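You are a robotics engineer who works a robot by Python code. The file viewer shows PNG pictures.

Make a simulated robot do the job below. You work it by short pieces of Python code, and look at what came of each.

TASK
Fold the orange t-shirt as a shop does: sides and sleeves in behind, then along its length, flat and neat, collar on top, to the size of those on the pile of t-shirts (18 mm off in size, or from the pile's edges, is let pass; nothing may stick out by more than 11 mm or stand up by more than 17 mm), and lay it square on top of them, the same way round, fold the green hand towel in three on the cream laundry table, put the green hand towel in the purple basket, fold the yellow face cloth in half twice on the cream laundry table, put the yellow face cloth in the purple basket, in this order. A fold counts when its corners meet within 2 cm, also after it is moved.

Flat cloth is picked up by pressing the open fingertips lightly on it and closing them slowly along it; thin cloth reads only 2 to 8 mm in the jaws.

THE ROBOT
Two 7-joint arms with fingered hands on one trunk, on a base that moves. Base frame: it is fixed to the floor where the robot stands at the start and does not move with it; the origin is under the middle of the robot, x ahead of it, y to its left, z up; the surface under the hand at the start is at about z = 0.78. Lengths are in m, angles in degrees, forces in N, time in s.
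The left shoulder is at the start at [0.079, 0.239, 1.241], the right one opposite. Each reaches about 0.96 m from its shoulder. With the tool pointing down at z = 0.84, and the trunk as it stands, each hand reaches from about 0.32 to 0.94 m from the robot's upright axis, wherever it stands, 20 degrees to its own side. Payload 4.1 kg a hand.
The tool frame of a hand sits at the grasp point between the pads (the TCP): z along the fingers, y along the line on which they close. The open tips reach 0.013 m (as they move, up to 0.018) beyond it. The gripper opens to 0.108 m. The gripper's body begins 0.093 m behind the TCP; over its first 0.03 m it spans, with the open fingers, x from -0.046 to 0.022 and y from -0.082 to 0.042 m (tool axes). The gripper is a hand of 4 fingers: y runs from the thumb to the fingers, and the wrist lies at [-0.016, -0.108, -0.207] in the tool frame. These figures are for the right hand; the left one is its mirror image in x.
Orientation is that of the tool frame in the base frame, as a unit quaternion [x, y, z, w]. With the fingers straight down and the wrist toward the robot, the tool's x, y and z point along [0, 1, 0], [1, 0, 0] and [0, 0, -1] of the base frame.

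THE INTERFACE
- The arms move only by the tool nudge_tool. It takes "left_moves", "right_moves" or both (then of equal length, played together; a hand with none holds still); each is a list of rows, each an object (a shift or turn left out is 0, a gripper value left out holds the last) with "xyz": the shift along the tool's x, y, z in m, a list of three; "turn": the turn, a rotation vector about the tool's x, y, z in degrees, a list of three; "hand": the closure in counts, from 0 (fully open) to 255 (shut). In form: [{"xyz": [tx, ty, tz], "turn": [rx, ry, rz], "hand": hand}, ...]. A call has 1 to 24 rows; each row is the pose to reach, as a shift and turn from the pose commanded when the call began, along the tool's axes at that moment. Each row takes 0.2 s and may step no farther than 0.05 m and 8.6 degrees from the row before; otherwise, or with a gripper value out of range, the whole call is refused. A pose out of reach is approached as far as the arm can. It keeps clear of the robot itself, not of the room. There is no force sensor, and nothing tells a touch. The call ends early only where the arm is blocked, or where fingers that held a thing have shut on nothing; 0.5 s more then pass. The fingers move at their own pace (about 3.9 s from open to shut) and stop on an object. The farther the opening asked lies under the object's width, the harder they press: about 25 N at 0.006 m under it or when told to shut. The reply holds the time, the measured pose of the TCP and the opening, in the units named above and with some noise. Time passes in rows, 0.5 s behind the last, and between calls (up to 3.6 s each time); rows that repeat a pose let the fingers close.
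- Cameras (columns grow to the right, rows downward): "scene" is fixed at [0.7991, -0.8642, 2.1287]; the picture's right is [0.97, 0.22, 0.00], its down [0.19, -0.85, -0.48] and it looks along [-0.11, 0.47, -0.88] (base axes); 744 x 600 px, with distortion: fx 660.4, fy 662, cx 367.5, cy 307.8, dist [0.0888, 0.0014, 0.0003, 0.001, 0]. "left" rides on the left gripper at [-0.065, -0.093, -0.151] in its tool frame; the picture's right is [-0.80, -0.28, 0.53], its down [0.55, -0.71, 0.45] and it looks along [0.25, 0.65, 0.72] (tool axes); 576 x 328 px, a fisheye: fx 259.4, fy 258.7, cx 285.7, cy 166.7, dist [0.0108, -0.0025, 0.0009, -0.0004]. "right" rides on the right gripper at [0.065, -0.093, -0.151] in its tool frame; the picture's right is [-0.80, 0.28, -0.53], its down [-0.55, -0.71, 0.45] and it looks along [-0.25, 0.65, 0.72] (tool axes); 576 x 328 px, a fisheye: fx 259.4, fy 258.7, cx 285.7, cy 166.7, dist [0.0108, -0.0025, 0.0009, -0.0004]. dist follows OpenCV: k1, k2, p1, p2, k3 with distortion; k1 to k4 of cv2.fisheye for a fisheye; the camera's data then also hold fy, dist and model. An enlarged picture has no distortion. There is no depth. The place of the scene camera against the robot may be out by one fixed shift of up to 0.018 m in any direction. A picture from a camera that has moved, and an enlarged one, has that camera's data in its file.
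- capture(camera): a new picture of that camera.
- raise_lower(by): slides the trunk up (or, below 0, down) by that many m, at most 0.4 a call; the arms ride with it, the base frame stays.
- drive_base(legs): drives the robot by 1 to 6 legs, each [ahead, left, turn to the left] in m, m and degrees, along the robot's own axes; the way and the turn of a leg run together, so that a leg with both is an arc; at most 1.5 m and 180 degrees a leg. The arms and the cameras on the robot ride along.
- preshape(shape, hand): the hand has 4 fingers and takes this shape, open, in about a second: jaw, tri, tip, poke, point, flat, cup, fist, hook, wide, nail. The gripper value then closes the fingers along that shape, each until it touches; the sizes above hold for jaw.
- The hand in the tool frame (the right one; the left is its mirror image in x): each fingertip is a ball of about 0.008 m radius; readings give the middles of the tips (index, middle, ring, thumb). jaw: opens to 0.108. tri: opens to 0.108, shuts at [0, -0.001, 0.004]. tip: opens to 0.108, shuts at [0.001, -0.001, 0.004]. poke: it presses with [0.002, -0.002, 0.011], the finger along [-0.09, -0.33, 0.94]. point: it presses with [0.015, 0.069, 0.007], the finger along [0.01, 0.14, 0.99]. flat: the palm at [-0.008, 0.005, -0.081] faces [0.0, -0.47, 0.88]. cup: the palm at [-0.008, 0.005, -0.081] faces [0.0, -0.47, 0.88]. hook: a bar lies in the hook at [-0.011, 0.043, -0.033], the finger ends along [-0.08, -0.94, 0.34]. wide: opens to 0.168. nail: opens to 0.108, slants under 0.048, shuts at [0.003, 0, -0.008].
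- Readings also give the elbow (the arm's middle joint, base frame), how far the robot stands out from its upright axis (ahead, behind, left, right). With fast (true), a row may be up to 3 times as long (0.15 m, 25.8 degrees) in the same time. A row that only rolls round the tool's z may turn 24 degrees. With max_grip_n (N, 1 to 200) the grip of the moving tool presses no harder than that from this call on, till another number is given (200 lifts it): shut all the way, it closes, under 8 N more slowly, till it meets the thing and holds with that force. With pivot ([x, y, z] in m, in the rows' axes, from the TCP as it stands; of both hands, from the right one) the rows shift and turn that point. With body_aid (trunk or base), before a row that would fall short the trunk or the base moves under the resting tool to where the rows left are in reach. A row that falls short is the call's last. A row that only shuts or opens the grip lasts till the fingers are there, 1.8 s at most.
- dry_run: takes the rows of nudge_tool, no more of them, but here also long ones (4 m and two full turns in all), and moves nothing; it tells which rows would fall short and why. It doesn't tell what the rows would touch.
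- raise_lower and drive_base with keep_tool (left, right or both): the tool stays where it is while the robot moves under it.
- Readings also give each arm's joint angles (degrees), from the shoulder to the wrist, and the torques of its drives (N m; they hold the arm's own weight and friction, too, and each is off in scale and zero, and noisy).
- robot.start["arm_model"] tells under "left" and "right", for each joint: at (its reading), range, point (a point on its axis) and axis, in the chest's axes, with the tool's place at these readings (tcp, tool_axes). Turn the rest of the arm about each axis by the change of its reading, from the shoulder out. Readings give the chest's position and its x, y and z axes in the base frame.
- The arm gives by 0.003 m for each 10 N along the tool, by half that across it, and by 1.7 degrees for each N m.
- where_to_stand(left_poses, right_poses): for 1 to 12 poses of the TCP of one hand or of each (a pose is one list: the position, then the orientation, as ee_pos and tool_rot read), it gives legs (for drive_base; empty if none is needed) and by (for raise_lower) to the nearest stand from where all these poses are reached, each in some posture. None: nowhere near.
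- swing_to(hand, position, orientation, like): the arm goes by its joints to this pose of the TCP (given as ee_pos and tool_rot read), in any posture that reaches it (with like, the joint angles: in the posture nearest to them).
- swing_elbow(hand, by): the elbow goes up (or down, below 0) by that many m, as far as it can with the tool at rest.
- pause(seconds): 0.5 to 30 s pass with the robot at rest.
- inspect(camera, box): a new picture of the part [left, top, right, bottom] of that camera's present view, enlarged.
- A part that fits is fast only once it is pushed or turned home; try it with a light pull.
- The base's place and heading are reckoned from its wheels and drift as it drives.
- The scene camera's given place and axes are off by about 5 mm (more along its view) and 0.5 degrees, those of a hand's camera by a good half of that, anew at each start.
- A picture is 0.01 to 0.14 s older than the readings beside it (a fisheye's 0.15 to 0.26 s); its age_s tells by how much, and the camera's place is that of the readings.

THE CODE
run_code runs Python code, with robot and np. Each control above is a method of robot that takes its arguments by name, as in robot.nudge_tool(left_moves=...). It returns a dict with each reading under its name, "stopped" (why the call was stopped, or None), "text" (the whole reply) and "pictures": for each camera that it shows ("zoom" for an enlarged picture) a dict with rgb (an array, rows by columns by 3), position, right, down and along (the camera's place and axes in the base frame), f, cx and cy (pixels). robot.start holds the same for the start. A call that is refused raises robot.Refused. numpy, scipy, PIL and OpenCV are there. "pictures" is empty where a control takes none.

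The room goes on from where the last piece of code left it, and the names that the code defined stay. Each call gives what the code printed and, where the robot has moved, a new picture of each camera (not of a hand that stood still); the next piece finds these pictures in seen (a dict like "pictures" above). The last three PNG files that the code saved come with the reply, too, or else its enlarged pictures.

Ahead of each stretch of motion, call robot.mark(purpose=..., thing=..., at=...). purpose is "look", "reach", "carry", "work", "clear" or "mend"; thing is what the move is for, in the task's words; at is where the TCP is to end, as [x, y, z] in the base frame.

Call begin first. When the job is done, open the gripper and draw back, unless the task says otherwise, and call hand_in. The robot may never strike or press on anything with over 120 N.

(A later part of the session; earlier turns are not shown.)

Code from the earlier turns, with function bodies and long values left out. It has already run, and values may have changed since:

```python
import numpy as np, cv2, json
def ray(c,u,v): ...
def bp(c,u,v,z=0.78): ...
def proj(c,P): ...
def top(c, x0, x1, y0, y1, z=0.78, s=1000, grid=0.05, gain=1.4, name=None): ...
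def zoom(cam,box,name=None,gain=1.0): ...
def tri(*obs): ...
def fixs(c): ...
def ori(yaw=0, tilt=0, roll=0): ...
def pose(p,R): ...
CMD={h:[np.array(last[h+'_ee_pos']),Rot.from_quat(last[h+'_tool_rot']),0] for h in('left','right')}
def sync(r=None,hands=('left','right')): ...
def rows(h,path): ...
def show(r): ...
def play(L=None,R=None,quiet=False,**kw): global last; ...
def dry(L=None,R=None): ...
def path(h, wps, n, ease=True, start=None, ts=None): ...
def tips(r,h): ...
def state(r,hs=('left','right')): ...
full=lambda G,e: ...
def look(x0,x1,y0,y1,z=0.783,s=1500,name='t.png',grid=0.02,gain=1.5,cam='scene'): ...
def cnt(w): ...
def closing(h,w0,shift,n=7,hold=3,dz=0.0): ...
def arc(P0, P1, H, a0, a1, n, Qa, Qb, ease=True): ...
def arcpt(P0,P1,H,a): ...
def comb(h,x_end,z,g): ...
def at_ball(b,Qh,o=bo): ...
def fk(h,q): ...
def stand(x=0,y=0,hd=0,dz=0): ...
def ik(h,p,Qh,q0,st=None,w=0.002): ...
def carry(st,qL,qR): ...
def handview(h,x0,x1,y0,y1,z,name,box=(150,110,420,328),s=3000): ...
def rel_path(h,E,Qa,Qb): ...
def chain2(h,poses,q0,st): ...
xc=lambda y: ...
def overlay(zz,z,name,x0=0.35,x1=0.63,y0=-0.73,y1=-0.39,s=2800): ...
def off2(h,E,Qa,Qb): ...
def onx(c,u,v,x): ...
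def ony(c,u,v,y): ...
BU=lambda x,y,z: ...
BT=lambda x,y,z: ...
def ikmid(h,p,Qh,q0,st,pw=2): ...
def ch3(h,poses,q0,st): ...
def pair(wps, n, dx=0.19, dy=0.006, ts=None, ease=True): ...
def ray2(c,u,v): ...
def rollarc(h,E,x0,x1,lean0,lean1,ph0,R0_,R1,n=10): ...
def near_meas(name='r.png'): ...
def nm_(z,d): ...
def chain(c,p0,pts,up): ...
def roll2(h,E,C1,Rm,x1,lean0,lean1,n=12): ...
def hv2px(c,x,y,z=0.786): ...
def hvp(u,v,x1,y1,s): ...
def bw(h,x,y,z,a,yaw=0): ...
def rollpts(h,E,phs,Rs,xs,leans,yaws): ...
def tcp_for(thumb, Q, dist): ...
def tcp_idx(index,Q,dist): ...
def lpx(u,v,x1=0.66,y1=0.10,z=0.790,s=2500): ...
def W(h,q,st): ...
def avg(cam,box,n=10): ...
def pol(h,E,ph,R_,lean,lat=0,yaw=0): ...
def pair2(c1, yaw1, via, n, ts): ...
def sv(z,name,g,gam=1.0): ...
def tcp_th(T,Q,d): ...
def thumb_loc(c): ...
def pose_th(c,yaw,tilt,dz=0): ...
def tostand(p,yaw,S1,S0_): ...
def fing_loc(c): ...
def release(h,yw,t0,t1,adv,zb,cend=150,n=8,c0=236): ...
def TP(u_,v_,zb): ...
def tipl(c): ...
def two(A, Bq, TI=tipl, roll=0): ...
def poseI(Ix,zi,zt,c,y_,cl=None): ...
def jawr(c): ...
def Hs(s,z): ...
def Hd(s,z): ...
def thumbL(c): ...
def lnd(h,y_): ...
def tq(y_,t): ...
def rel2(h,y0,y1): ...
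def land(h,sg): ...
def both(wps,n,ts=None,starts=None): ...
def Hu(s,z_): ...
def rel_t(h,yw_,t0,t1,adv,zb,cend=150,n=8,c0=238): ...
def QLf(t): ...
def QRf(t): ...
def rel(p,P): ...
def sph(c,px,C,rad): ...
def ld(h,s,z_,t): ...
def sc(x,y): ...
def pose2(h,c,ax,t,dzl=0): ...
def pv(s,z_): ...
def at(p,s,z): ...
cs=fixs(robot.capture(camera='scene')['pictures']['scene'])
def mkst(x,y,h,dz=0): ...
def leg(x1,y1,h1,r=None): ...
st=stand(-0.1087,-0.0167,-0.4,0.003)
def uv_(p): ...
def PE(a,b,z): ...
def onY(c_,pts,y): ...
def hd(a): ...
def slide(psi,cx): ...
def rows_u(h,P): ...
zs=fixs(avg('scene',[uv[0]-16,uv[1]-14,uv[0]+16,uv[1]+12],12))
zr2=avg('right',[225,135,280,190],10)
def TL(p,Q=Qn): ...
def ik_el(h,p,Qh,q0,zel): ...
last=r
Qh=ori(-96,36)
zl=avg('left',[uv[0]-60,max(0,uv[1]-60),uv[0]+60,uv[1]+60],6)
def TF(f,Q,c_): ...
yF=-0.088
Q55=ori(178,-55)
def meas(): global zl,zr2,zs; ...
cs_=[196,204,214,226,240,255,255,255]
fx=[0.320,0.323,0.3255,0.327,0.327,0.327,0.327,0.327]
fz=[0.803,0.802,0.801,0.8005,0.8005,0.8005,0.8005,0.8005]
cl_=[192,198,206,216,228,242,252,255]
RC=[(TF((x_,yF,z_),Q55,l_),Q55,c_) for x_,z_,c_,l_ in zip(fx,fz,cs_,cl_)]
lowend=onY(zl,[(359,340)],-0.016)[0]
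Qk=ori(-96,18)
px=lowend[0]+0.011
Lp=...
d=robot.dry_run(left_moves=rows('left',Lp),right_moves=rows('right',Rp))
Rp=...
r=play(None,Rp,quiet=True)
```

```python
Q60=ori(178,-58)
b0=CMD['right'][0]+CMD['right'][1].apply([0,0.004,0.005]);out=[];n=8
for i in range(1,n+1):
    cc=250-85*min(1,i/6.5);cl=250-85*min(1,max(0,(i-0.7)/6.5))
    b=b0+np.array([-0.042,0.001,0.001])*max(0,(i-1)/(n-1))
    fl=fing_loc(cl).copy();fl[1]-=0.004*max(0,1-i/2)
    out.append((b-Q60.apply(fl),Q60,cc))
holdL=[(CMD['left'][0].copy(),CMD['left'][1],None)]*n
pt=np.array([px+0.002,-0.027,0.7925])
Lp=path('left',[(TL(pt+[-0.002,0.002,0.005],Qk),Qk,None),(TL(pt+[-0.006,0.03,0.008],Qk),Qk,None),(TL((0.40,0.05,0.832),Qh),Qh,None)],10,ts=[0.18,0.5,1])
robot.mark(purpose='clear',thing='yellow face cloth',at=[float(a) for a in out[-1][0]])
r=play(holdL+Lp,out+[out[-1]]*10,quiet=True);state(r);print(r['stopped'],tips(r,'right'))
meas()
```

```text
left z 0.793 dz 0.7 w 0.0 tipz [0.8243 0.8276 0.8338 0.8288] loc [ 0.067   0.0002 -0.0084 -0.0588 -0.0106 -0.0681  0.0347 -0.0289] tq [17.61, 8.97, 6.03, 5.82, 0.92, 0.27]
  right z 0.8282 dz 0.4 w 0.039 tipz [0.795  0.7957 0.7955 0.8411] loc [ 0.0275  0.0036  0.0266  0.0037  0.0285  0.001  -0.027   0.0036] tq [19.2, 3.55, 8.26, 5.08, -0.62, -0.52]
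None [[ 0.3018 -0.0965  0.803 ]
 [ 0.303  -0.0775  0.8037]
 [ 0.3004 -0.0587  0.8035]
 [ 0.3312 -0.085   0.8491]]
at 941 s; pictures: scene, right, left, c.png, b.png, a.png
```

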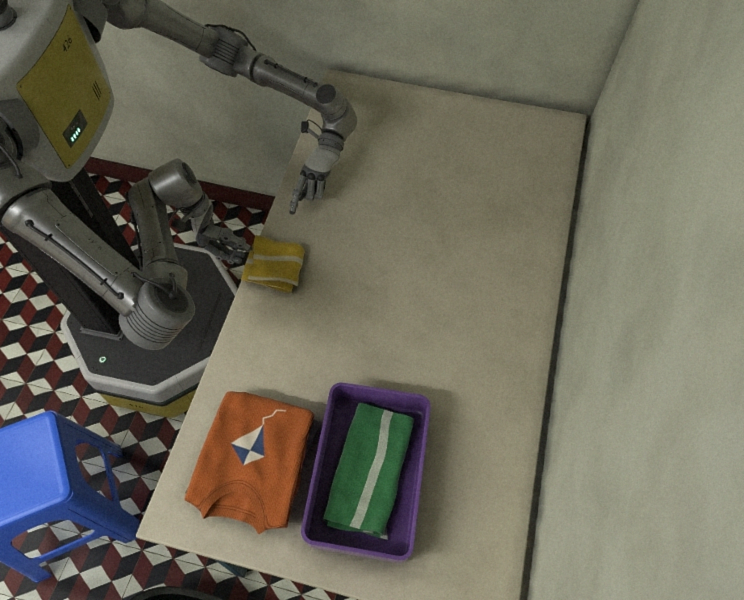

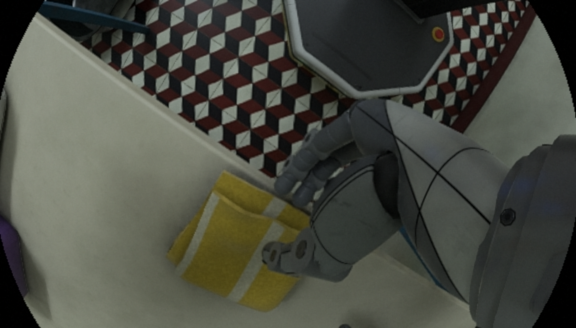

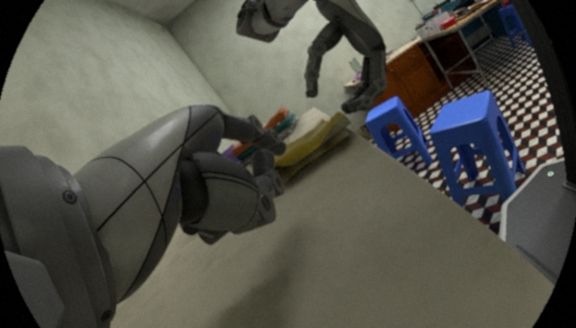

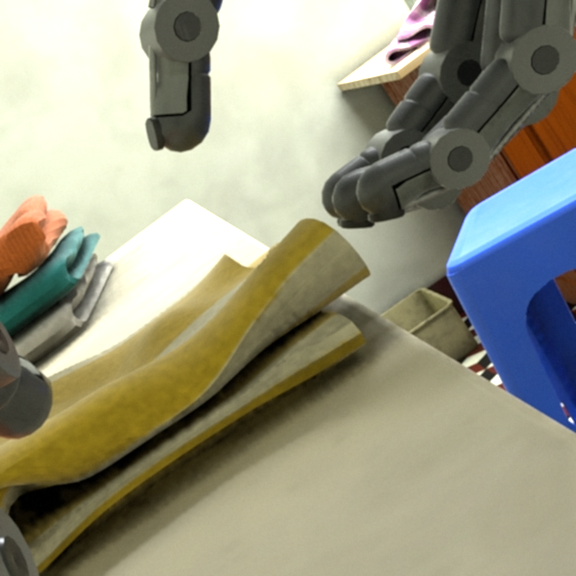

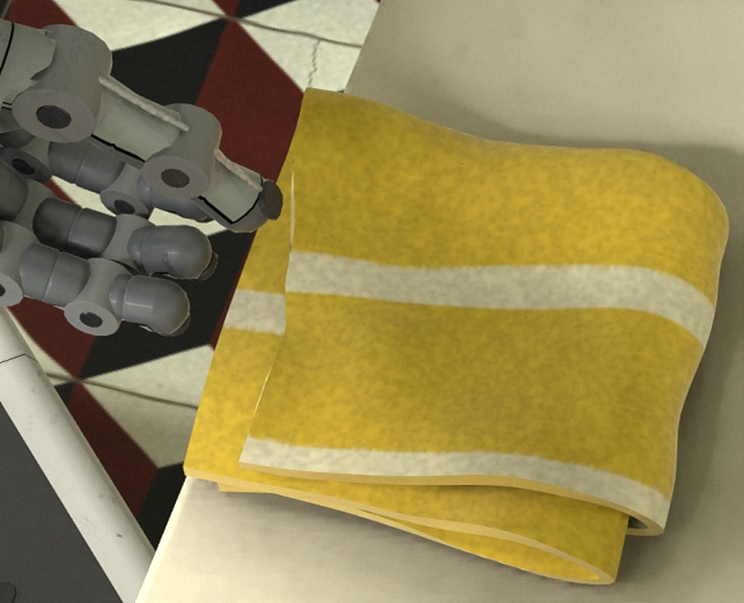

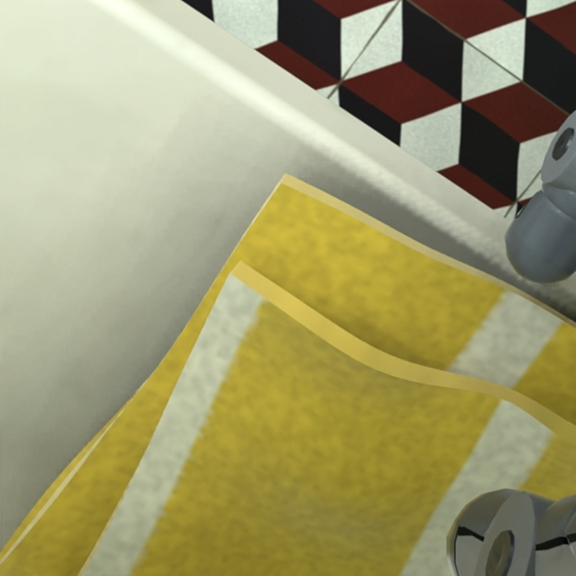

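```python
print('edge right',bp(zr2,180,0,0.7795).round(4),bp(zr2,480,200,0.7795).round(4),'scene',bp(zs,137,600,0.7795).round(4),bp(zs,183,482,0.7795).round(4),bp(zs,380,0,0.7795).round(4))
def shifted(c_,dx,dy=0): c_=dict(c_);c_['position']=np.array(c_['position'])+[dx,dy,0];return c_
for dx in(0,-0.003):
    zq=shifted(zs,dx)
    print(dx,'t2',tri((zr2,283,182),(zq,185,468)),'b2',tri((zr2,230,273),(zq,240,461)),'b1',bp(zq,219,491,0.7807).round(4))
    print('   b2 stripe',tri((zr2,503,400),(zq,286,292)),'t2 stripe',tri((zr2,505,290),(zq,226,327)))
for y_ in(-0.012,-0.018):print('tubes',y_,onY(zl,[(363,340),(366,270),(330,228)],y_).round(4).tolist())
print('upper tube',tri((zl,335,232),(shifted(zs,-0.003),306,89)))
uv=proj(cs,[[0.33,-0.14,0.79]])[0]
z3=fixs(avg('scene',[uv[0]-14,uv[1]-12,uv[0]+14,uv[1]+11],12)); sv(z3,'b.png',1.7)
```

```text
edge right [ 0.3072 -0.1727  0.7795] [ 0.3099 -0.1041  0.7795] scene [ 0.32   -0.1787  0.7795] [ 0.3205 -0.1401  0.7795] [0.3253 0.0282 0.7795]
0 t2 (array([ 0.3234, -0.1399,  0.7891]), array([0.001, 0.001])) b2 (array([ 0.3405, -0.1394,  0.7982]), array([0.001, 0.001])) b1 [ 0.3315 -0.1413  0.7807]
   b2 stripe (array([ 0.3356, -0.0825,  0.7975]), array([0.0019, 0.0019])) t2 stripe (array([ 0.3196, -0.0923,  0.7878]), array([0.0014, 0.0014]))
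-0.003 t2 (array([ 0.3217, -0.1407,  0.7918]), array([0.0017, 0.0017])) b2 (array([ 0.3386, -0.1401,  0.8008]), array([0.0017, 0.0017])) b1 [ 0.3285 -0.1413  0.7807]
   b2 stripe (array([ 0.3338, -0.084 ,  0.8007]), array([0.0023, 0.0023])) t2 stripe (array([ 0.3179, -0.0938,  0.7912]), array([0.0018, 0.0018]))
tubes -0.012 [[0.3344, -0.012, 0.7866], [0.3252, -0.012, 0.7996], [0.3266, -0.012, 0.8122]]
tubes -0.018 [[0.3337, -0.018, 0.7851], [0.3242, -0.018, 0.7983], [0.3256, -0.018, 0.8112]]
upper tube (array([ 0.3228, -0.0258,  0.8089]), array([0.0013, 0.0013]))
at 941 s; pictures: b.png
```

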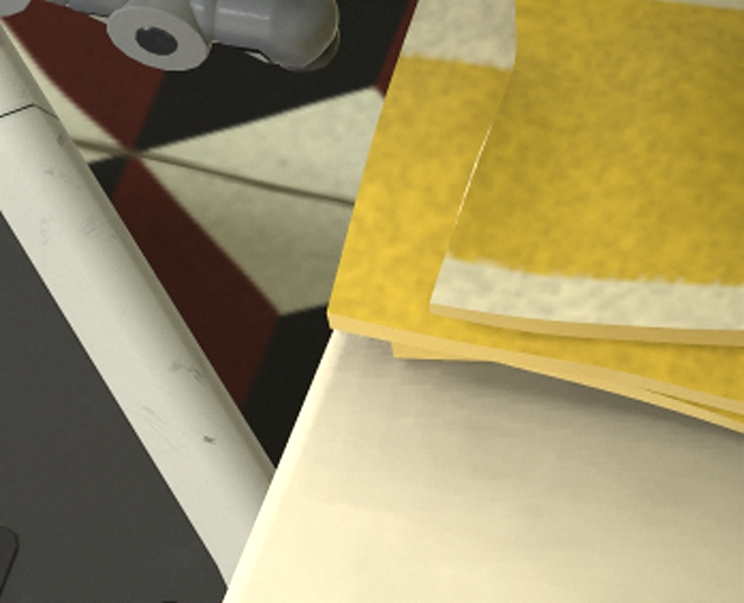

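```python
Q48=ori(178,-48);yT_=-0.104
def TT(t,Q,c_): return np.array(t)-Q.apply(thumb_loc(c_))
s0=[CMD['right'][0].copy(),CMD['right'][1],165]
n=11;P=[]
t0=CMD['right'][0]+CMD['right'][1].apply(thumb_loc(165))
for i in range(1,n+1):
    f=i/n;cc=165-125*min(1,i/9.5);cl=165-125*min(1,max(0,i-0.7)/9.5)
    Q=ori(178,-58+10*f);t=t0+(np.array([0.368,yT_,0.818])-t0)*f
    P.append((TT(t,Q,cl),Q,cc))
print(np.array([p+Q.apply(fing_loc(c_)) for p,Q,c_ in P]).round(3))
d=robot.dry_run(right_moves=rows('right',P+[(TT((0.325,yT_,0.80),Q48,40),Q48,40),(TT((0.322,yT_,0.801),Q48,250),Q48,250),(TT((0.335,yT_,0.88),Q48,250),Q48,250)]));print(d['text'])
if 'every row' in d['text']:
    robot.mark(purpose='reach',thing='yellow face cloth',at=[float(a) for a in P[-1][0]])
    r=play(None,P,quiet=True);print(r['stopped'],tips(r,'right'),r['right_fingertips'])
    meas()
```

```text
[[ 0.304 -0.089  0.798]
 [ 0.304 -0.091  0.791]
 [ 0.303 -0.093  0.784]
 [ 0.302 -0.094  0.777]
 [ 0.302 -0.096  0.771]
 [ 0.301 -0.098  0.764]
 [ 0.3   -0.1    0.758]
 [ 0.299 -0.102  0.752]
 [ 0.297 -0.104  0.745]
 [ 0.297 -0.106  0.741]
 [ 0.299 -0.107  0.738]]
every row is in reach
right fingertips at the last pose, as now bent (base frame): [[0.31, -0.111, 0.852], [0.311, -0.092, 0.852], [0.309, -0.074, 0.853], [0.346, -0.101, 0.893]]
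None [[ 0.2981 -0.1157  0.7377]
 [ 0.2988 -0.0964  0.7383]
 [ 0.2958 -0.0788  0.7404]
 [ 0.3691 -0.1038  0.818 ]] [[0.009, 0.0535, 0.0048], [-0.0103, 0.0531, 0.0043], [-0.0277, 0.0539, 0.0001], [-0.0056, -0.0534, 0.0033]]
at 944 s; pictures: scene, right, c.png, b.png, a.png
```

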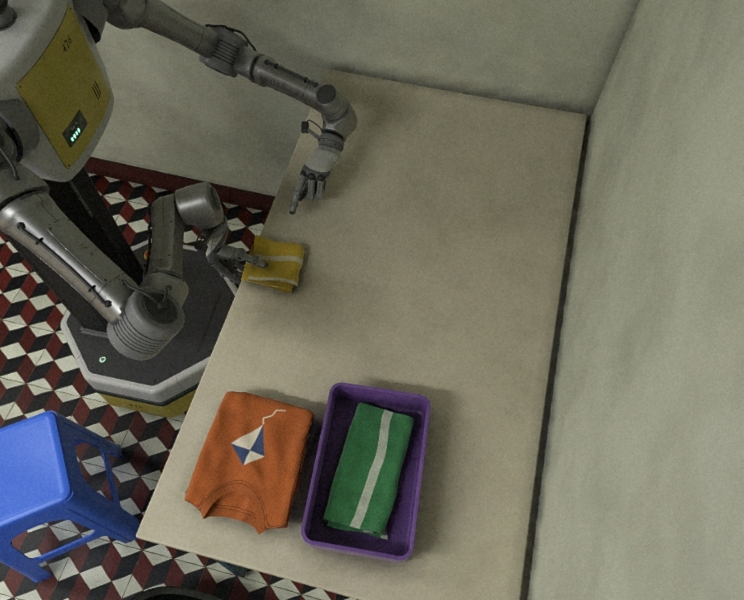

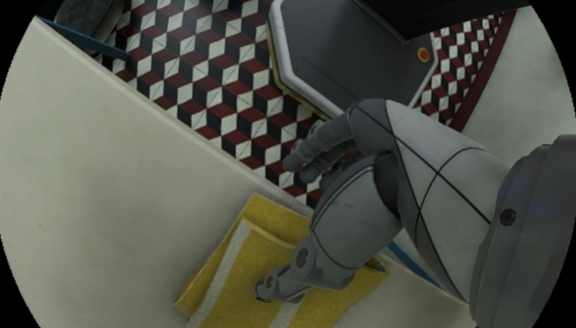

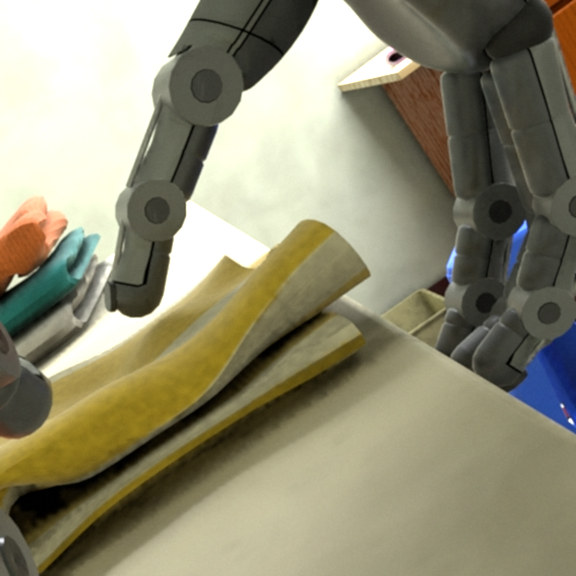

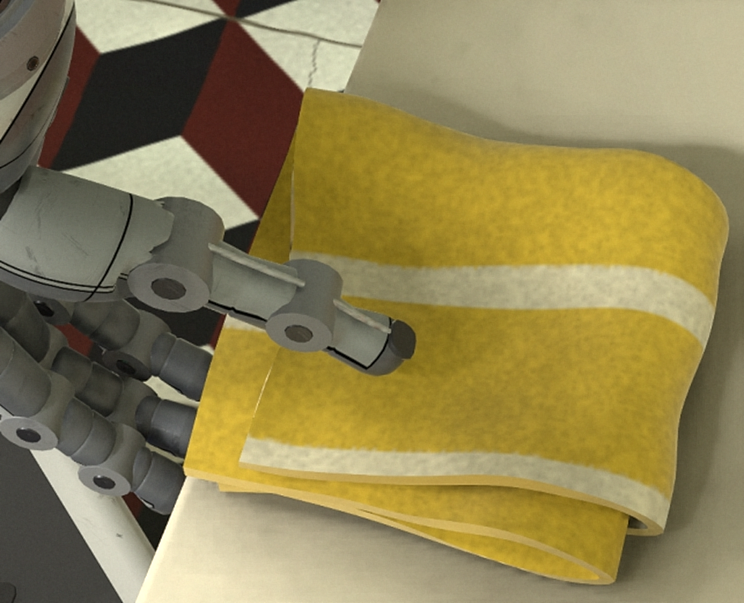

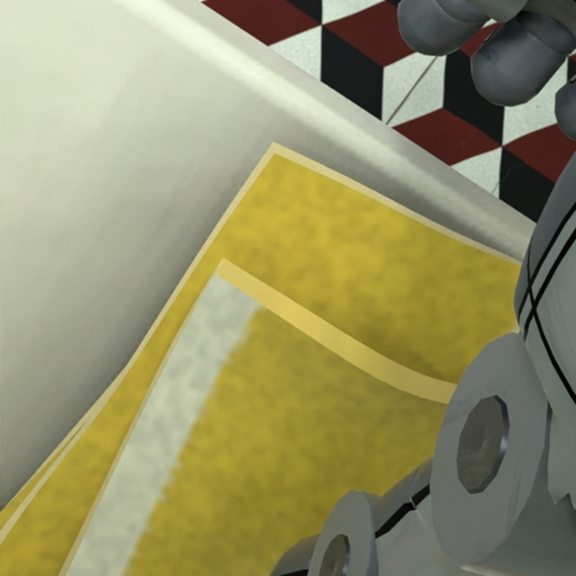

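```python
off=CMD['right'][0]-tips(last,'right')[3]
P=path('right',[(np.array([0.369,yT_,0.8040])+off,Q48,None)],3)
P+=path('right',[(np.array([0.357,yT_,0.8040])+off,Q48,None)],4,start=list(P[-1][:2])+[40],ease=False)
robot.mark(purpose='mend',thing='yellow face cloth',at=[float(a) for a in P[-1][0]])
r=play(None,P,quiet=True);print(r['stopped'],tips(r,'right')[3]);state(r,('right',))
meas()
```

```text
None [ 0.3563 -0.104   0.8045]
  right z 0.767 dz 0.8 w 0.0912 tipz [0.716  0.7166 0.7188 0.7965] loc [ 0.0535  0.0048  0.0531  0.0043  0.0539  0.0001 -0.0532  0.0031] tq [19.2, 4.44, 8.25, 4.73, -0.41, -0.35]
at 946 s; pictures: scene, right, c.png, b.png, a.png
```

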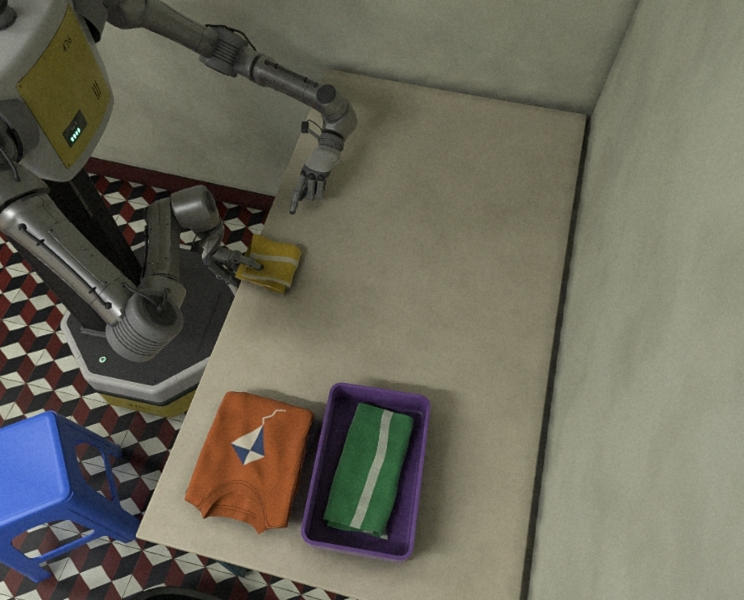

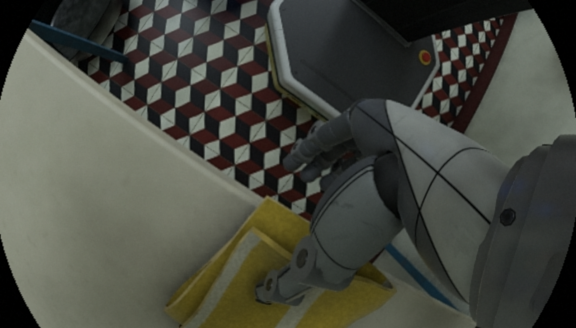

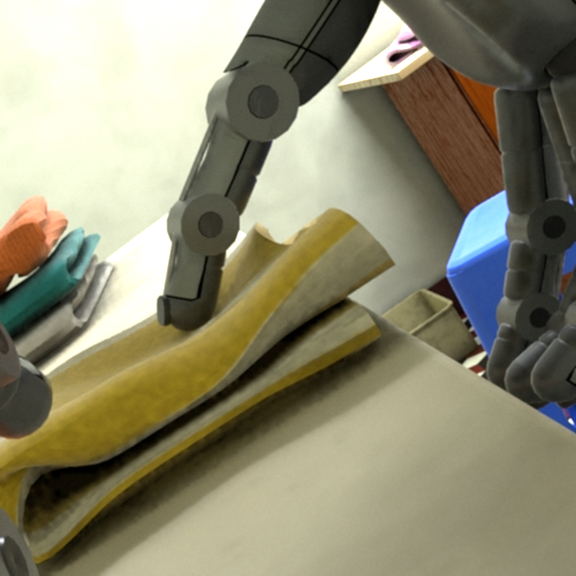

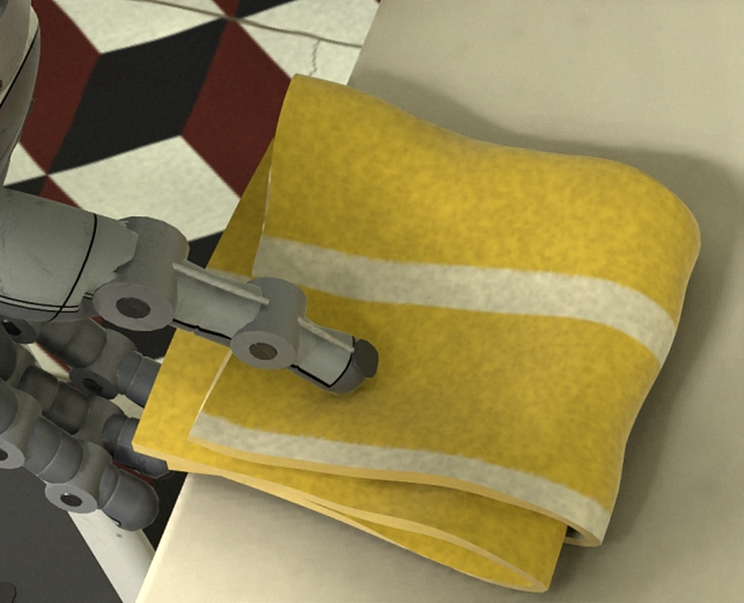

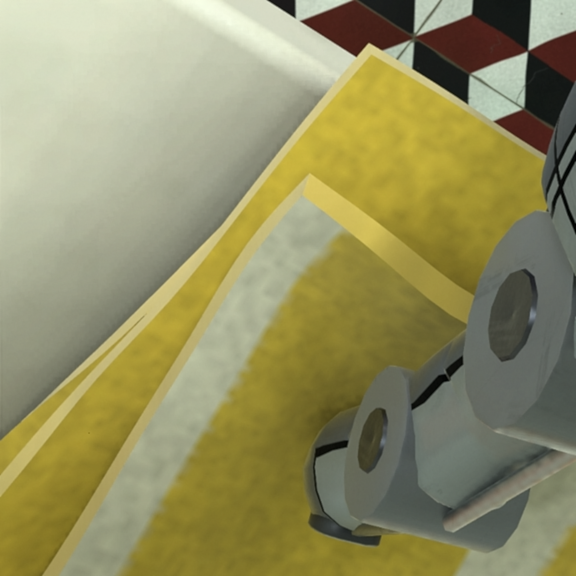

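```python
print(onY(zl,[(381,332),(392,262)],-0.016).round(4).tolist(), bp(zr2,305,195,0.801).round(4), bp(zr2,371,55,0.791).round(4))
def TH(t): return np.array(t)+off
Rp=path('right',[(TH((0.352,-0.107,0.816)),Q48,None),(TH((0.339,-0.119,0.817)),Q48,None),(TH((0.337,-0.121,0.8005)),Q48,None)],10,ts=[0.3,0.62,1])
Lp=path('left',[(TL((0.35,-0.005,0.835),Qk),Qk,None),(TL((0.335,-0.028,0.828),Qk),Qk,None),(TL((0.335,-0.029,0.8005),Qk),Qk,None)],10,ts=[0.42,0.64,1])
Rp+=[Rp[-1]]*3;Lp+=[Lp[-1]]*3
Rb=path('right',[(TH((0.338,-0.120,0.816)),Q48,None),(TH((0.352,-0.100,0.820)),Q48,None)],9,start=list(Rp[-1][:2])+[40],ts=[0.4,1])
Lb=path('left',[(TL((0.336,-0.026,0.826),Qk),Qk,None),(TL((0.40,0.05,0.835),Qh),Qh,None)],9,start=list(Lp[-1][:2])+[0],ts=[0.35,1])
d=robot.dry_run(left_moves=rows('left',Lp+Lb),right_moves=rows('right',Rp+Rb));print(d['text'].split('\n')[0])
if 'every row' in d['text']:
    robot.mark(purpose='work',thing='yellow face cloth',at=[float(a) for a in Rp[-1][0]])
    r=play(Lp,Rp,quiet=True);state(r)
    r=play(Lb,Rb,quiet=True);print(r['stopped'])
    meas()
```

```text
[[0.3298, -0.016, 0.7847], [0.319, -0.016, 0.7967]] [ 0.3243 -0.1324  0.801 ] [ 0.3047 -0.1332  0.791 ]
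every row is in reach
  left z 0.7804 dz 0.8 w 0.0 tipz [0.7945 0.8256 0.8337 0.8107] loc [ 0.0687 -0.0006 -0.0084 -0.0588 -0.0106 -0.0681  0.0347 -0.0289] tq [14.0, 6.58, 5.32, 5.78, 0.05, 0.58]
  right z 0.7634 dz 0.7 w 0.0934 tipz [0.7124 0.7129 0.7151 0.7945] loc [ 0.0535  0.0048  0.0531  0.0043  0.0539  0.0001 -0.0553  0.0031] tq [18.43, 5.61, 7.28, 5.09, -0.36, -0.32]
None
at 951 s; pictures: scene, right, left, c.png, b.png, a.png
```

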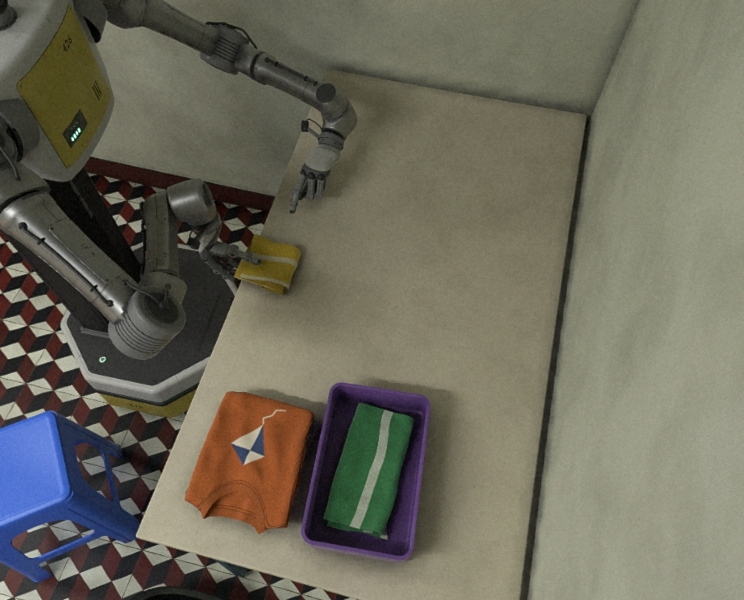

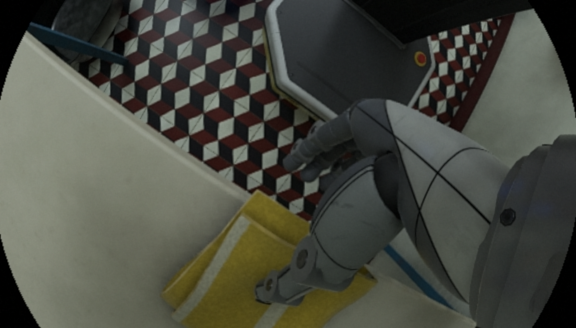

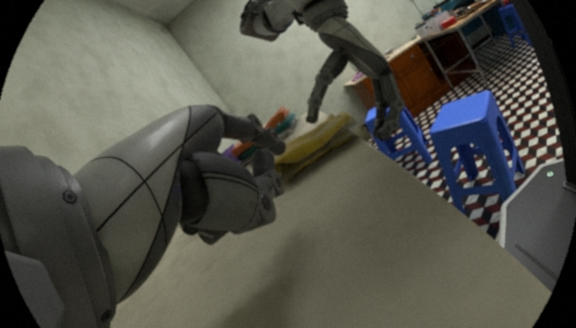

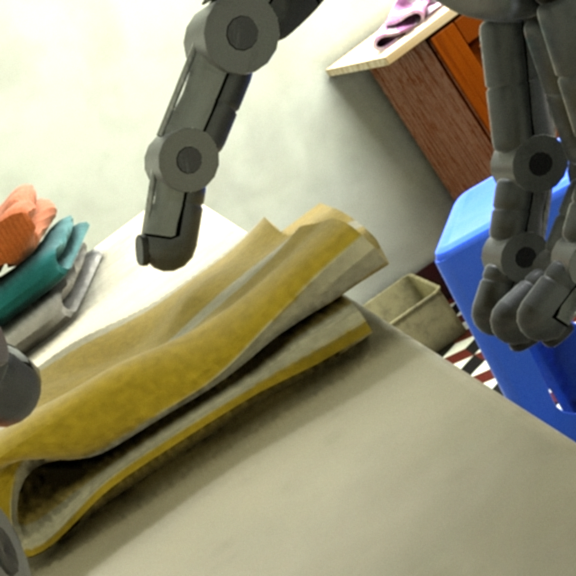

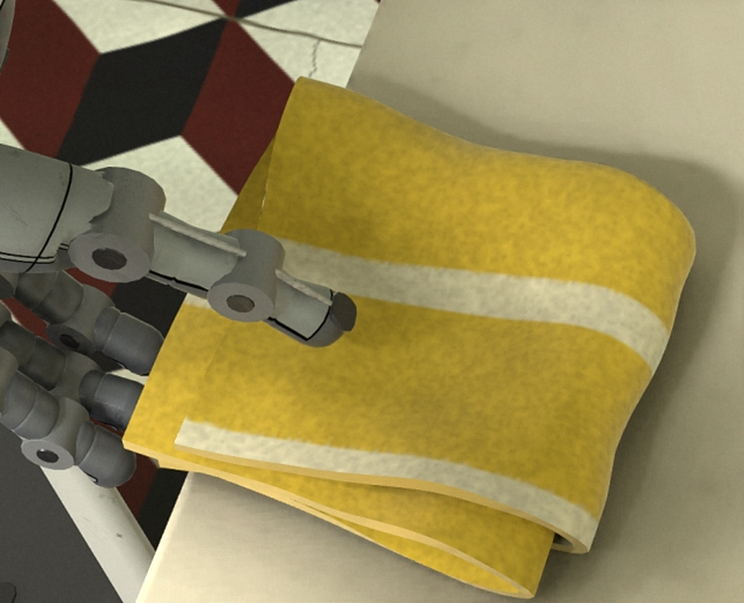

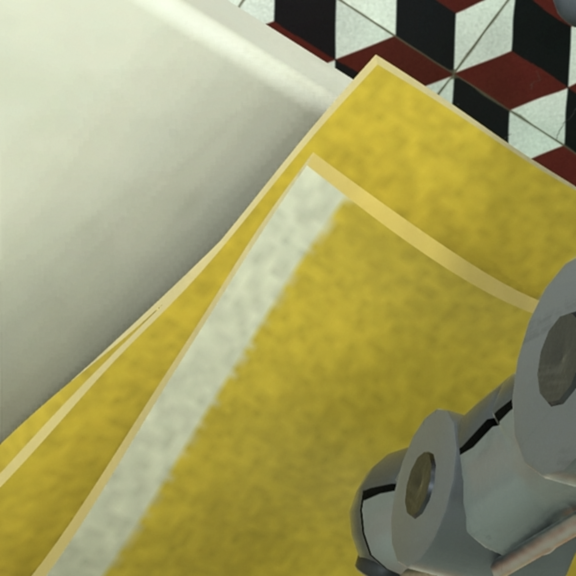

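```python
zq=shifted(zs,-0.003)
print('t2',tri((zr2,376,66),(zq,123,440)),'b2',tri((zr2,309,166),(zq,175,443)),'b1',bp(zq,160,467,0.7807).round(4))
for y_ in(-0.012,-0.018):print('tubes',y_,onY(zl,[(371,328),(386,258),(364,232)],y_).round(4).tolist())
print('upper tube',tri((zl,364,232),(zq,300,77)))
print('table edge',bp(zr2,240,0,0.778).round(4),bp(zr2,352,78,0.778).round(4),bp(zr2,150,0,0.7805).round(4),bp(zr2,318,108,0.7805).round(4), 'left',bp(zl,400,322,0.778).round(4),bp(zl,576,440,0.778).round(4))
print(np.array(zr2['position']))
```

```text
t2 (array([ 0.3023, -0.1353,  0.7917]), array([0.0022, 0.0022])) b2 (array([ 0.3191, -0.1371,  0.7993]), array([0.0022, 0.0022])) b1 [ 0.3102 -0.1375  0.7807]
tubes -0.012 [[0.3312, -0.012, 0.7878], [0.3198, -0.012, 0.7991], [0.3206, -0.012, 0.807]]
tubes -0.018 [[0.3303, -0.018, 0.7862], [0.3187, -0.018, 0.7978], [0.3196, -0.018, 0.8058]]
upper tube (array([ 0.3183, -0.0201,  0.8058]), array([0.0009, 0.0009]))
table edge [ 0.3089 -0.1559  0.778 ] [ 0.311  -0.1328  0.778 ] [ 0.3157 -0.1682  0.7805] [ 0.3177 -0.1354  0.7805] left [ 0.3209 -0.0378  0.778 ] [0.3278 0.082  0.778 ]
[ 0.2613 -0.1675  0.9531]
at 951 s; pictures: none, as the robot has not moved
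```

```python
t0=tips(last,'right')[3];tA=np.array([0.354,-0.090,0.8005]);tB=np.array([0.323,-0.089,0.8005])
P=[];n=20
for i in range(1,n+1):
    cc=min(255,40+12*i);cl=min(230,40+12*max(0,i-0.7))
    if i<=4:f=i/4;t=t0+(tA-t0)*np.array([min(1,f*1.5),min(1,f*1.5),f]);Q=ori(178-5*f,-48-7*f)
    elif i<=10:f=(i-4)/6;t=tA+(tB-tA)*f;Q=ori(173,-55-3*f)
    else:t=tB+[0,0,0.001*min(1,max(0,i-14)/2)];Q=ori(173,-58+8*np.clip((i-13)/4,0,1))
    P.append((TT(t,Q,cl),Q,cc))
print(np.array([np.r_[p+Q.apply(fing_loc(min(c_,230))),c_] for p,Q,c_ in P]).round(3))
d=robot.dry_run(right_moves=rows('right',P));print(d['text'].split('\n')[0])
if 'every row' in d['text']:
    robot.mark(purpose='reach',thing='yellow face cloth',at=[float(a) for a in P[-1][0]])
    r=play(None,P[:13],quiet=True,max_grip_n=14);print(r['stopped'],tips(r,'right'));state(r,('right',))
    meas()
```

```text
[[  0.287  -0.098   0.737  52.   ]
 [  0.294  -0.093   0.734  64.   ]
 [  0.3    -0.089   0.731  76.   ]
 [  0.305  -0.089   0.728  88.   ]
 [  0.303  -0.088   0.732 100.   ]
 [  0.301  -0.088   0.735 112.   ]
 [  0.3    -0.088   0.739 124.   ]
 [  0.298  -0.088   0.743 136.   ]
 [  0.296  -0.088   0.747 148.   ]
 [  0.293  -0.088   0.751 160.   ]
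 [  0.296  -0.088   0.755 172.   ]
 [  0.299  -0.088   0.759 184.   ]
 [  0.301  -0.087   0.763 196.   ]
 [  0.303  -0.087   0.768 208.   ]
 [  0.305  -0.087   0.774 220.   ]
 [  0.306  -0.087   0.778 232.   ]
 [  0.306  -0.087   0.78  244.   ]
 [  0.306  -0.087   0.78  255.   ]
 [  0.306  -0.087   0.78  255.   ]
 [  0.306  -0.087   0.78  255.   ]]
every row is in reach
None [[ 0.3003 -0.0946  0.7643]
 [ 0.3019 -0.0776  0.7644]
 [ 0.3005 -0.0606  0.7658]
 [ 0.3224 -0.0881  0.8014]]
  right z 0.7831 dz 0.4 w 0.0282 tipz [0.7563 0.7564 0.7578 0.7934] loc [ 0.0194  0.0044  0.0196  0.0039  0.0203  0.0002 -0.0232  0.0027] tq [18.04, 3.03, 7.39, 4.84, -0.41, -0.6]
at 954 s; pictures: scene, right, c.png, b.png, a.png
```

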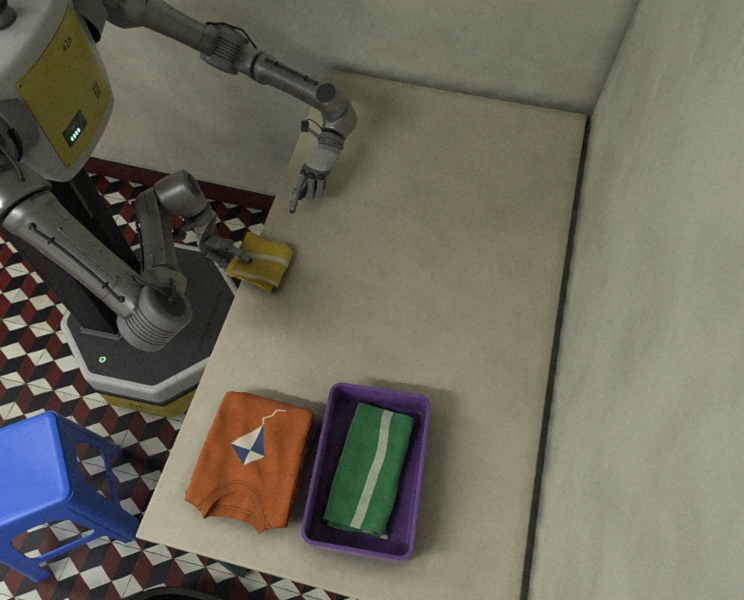

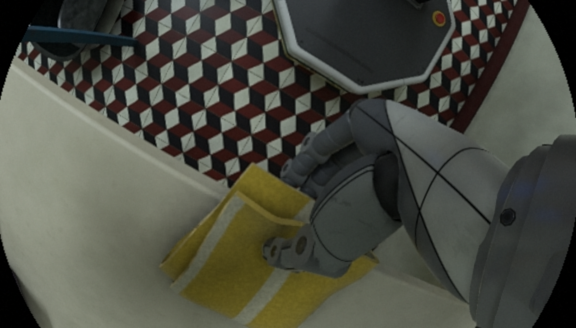

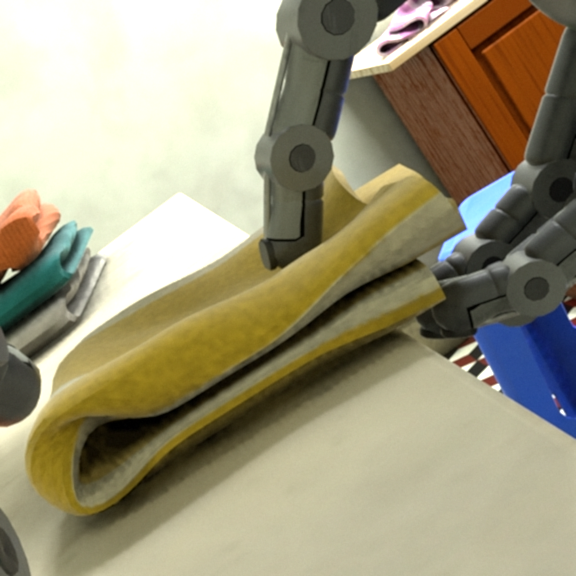

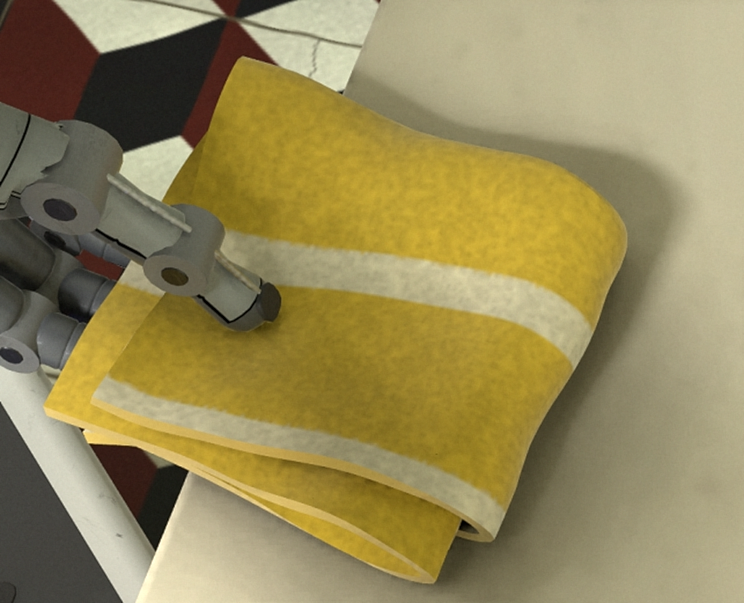

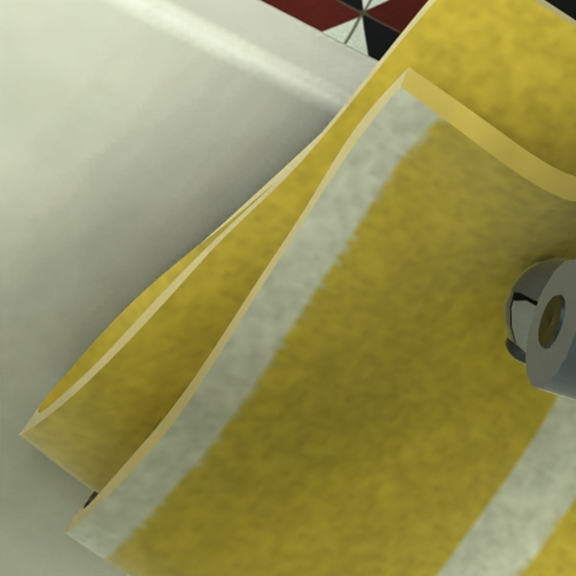

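```python
r=play(None,P[13:],quiet=True,max_grip_n=14);print(r['stopped'],tips(r,'right'),CMD['right'][0]);state(r,('right',))
meas()
zr2=avg('right',[190,130,350,290],6); sv(zr2,'a.png',1.7)
```

```text
None [[ 0.3076 -0.095   0.7837]
 [ 0.3087 -0.077   0.7824]
 [ 0.3107 -0.0591  0.7875]
 [ 0.3213 -0.0876  0.8019]] [ 0.3118 -0.0874  0.7926]
  right z 0.7937 dz 1.1 w 0.007 tipz [0.7757 0.7744 0.7795 0.7939] loc [ 0.0096  0.0041  0.0113  0.0041  0.0076  0.0006 -0.0125  0.0022] tq [17.99, 3.68, 7.71, 4.6, -0.26, -0.09]
at 956 s; pictures: scene, right, c.png, b.png, a.png
```

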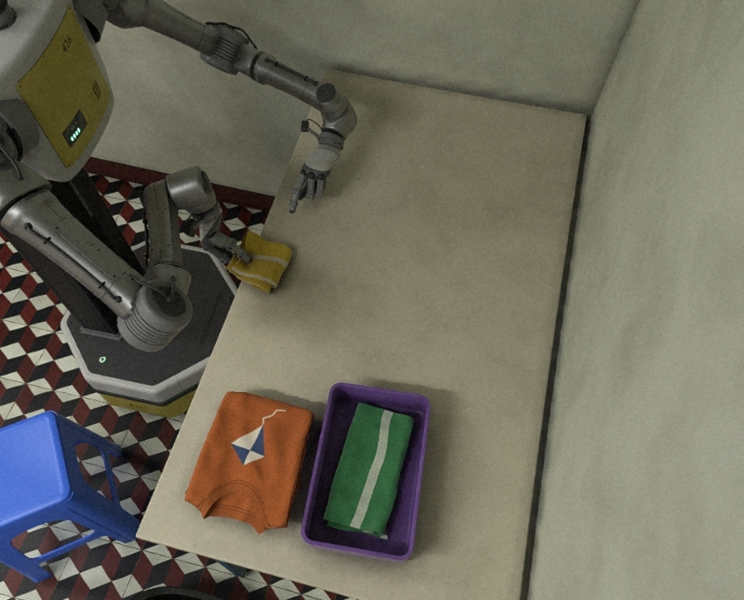

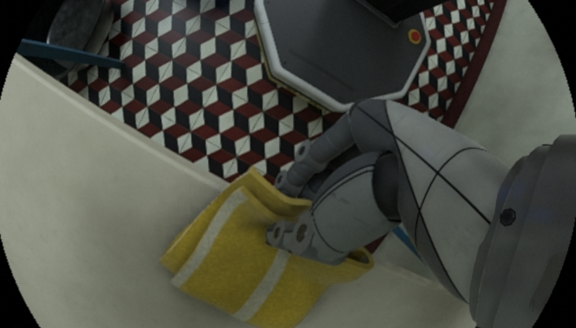

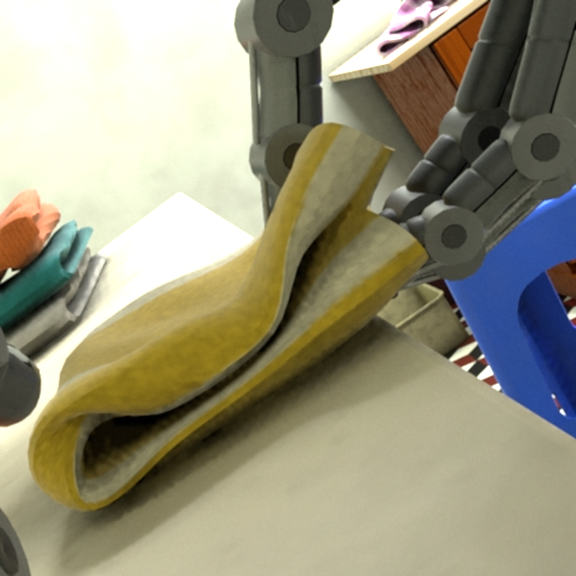

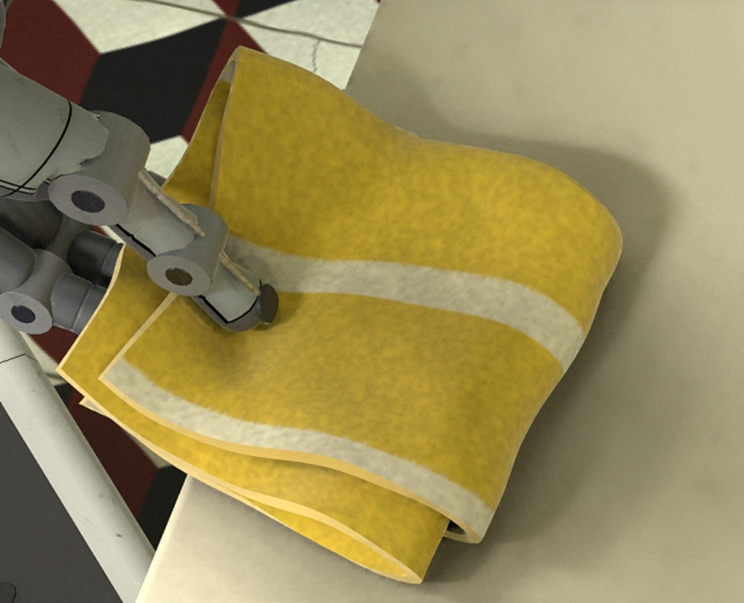

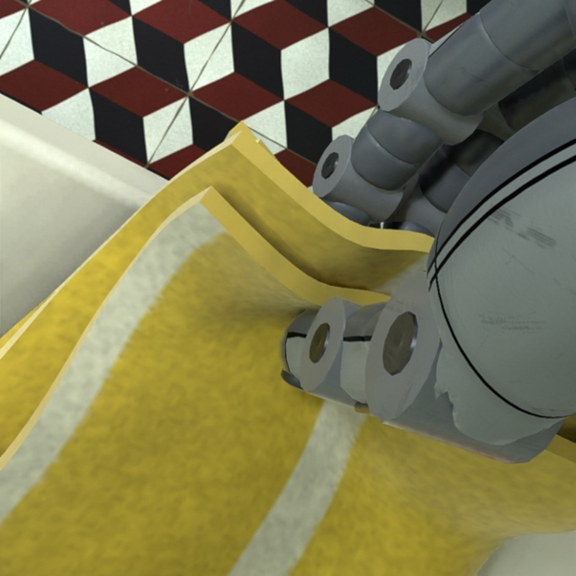

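```python
Rp=path('right',[((0.313,-0.087,0.825),ori(173,-50),None),((0.335,-0.09,0.875),ori(170,-46),None),((0.39,-0.12,0.935),ori(152,-44),None),((0.43,-0.17,0.985),ori(125,-42),None)],20,ts=[0.22,0.45,0.72,1])
Lp=path('left',[((0.43,0.16,0.86),ori(-88,28),None),((0.44,0.19,0.94),ori(-65,15),None)],20,ts=[0.45,1])
d=robot.dry_run(left_moves=rows('left',Lp),right_moves=rows('right',Rp));print(d['text'].split('\n')[0])
q=np.array(last['left_joint angles'])
for p,Q,_ in Lp[3::4]:
    q,e,el=ik('left',p,Q,q,st);print('  L',np.round(q),round(e,3),el.round(3))
q=np.array(last['right_joint angles'])
for p,Q,_ in Rp[3::4]:
    q,e,el=ik('right',p,Q,q,st);print('  R',np.round(q),round(e,3),el.round(3))
```

```text
every row is in reach
  L [ 21.  38. -22.  94. 109. -72. -74.] 0.0 [0.126 0.435 0.965]
  L [ 20.  43. -20. 101. 106. -69. -66.] 0.0 [0.118 0.462 0.983]
  L [ 18.  47. -18. 110.  98. -64. -50.] 0.001 [0.105 0.487 1.001]
  L [ 18.  50. -17. 119.  87. -62. -33.] 0.001 [0.098 0.501 1.014]
  L [ 18.  51. -17. 124.  78. -63. -20.] 0.0 [0.101 0.505 1.02 ]
  R [ 57.  34. -98. 133.  37. -91. -57.] 0.0 [ 0.29  -0.392  1.076]
  R [ 62.  36. -92. 136.  47. -92. -56.] 0.0 [ 0.304 -0.397  1.109]
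  R [ 67.  40. -81. 134.  63. -93. -52.] 0.0 [ 0.316 -0.409  1.154]
  R [ 70.  44. -73. 128.  74. -94. -43.] 0.0 [ 0.315 -0.427  1.188]
  R [ 71.  47. -69. 124.  79. -95. -36.] 0.0 [ 0.31  -0.442  1.206]
at 956 s; pictures: scene
```

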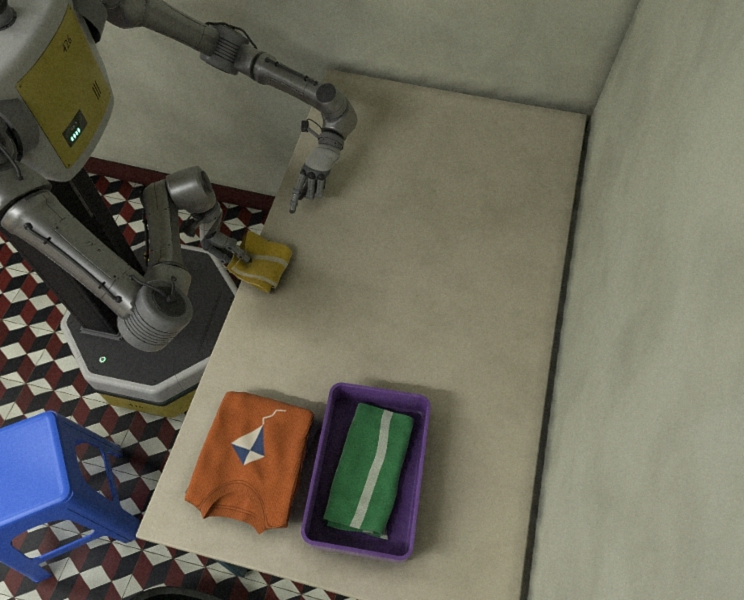

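```python
Lp=path('left',[((0.46,0.125,0.85),ori(-90,30),None),((0.52,0.13,0.92),ori(-75,24),None)],20,ts=[0.45,1])
q=np.array(last['left_joint angles']);ey=[]
for p,Q,_ in Lp[1::2]:
    q,e,el=ik('left',p,Q,q,st);ey.append(el[1])
print(np.round(ey,3))
d=robot.dry_run(left_moves=rows('left',Lp),right_moves=rows('right',Rp));print(d['text'].split('\n')[0])
if 'every row' in d['text'] and max(ey)<0.475:
    robot.mark(purpose='carry',thing='yellow face cloth',at=[0.43,-0.17,0.985])
    r=play(Lp,Rp,quiet=True);print(r['stopped'],r['left_elbow'],r['right_elbow']);state(r,('right',))
    zr2=avg('right',[150,130,400,328],3); sv(zr2,'a.png',1.7)
    uv=proj(robot.capture(camera='left')['pictures']['left'],[[0.45,-0.19,0.95]])[0];print(uv)
    zl=avg('left',[uv[0]-60,max(0,uv[1]-60),uv[0]+60,uv[1]+60],3); sv(zl,'c.png',1.8)
    uv=proj(cs,[[0.45,-0.20,0.95]])[0]
    zs=fixs(avg('scene',[uv[0]-55,uv[1]-50,uv[0]+55,uv[1]+50],3)); sv(zs,'b.png',1.7)
```

```text
[0.417 0.423 0.429 0.434 0.438 0.443 0.446 0.447 0.448 0.448]
every row is in reach
None [0.175, 0.451, 1.013] [0.308, -0.444, 1.202]
  right z 0.9853 dz 0.3 w 0.0061 tipz [0.9672 0.9658 0.9725 0.9825] loc [ 0.0111  0.0035  0.0123  0.0045  0.0066  0.0006 -0.0108  0.0027] tq [26.01, 6.55, 11.91, 1.18, -0.53, -0.37]
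[340.0968  47.2596]
at 962 s; pictures: scene, right, left, a.png, c.png, b.png
```

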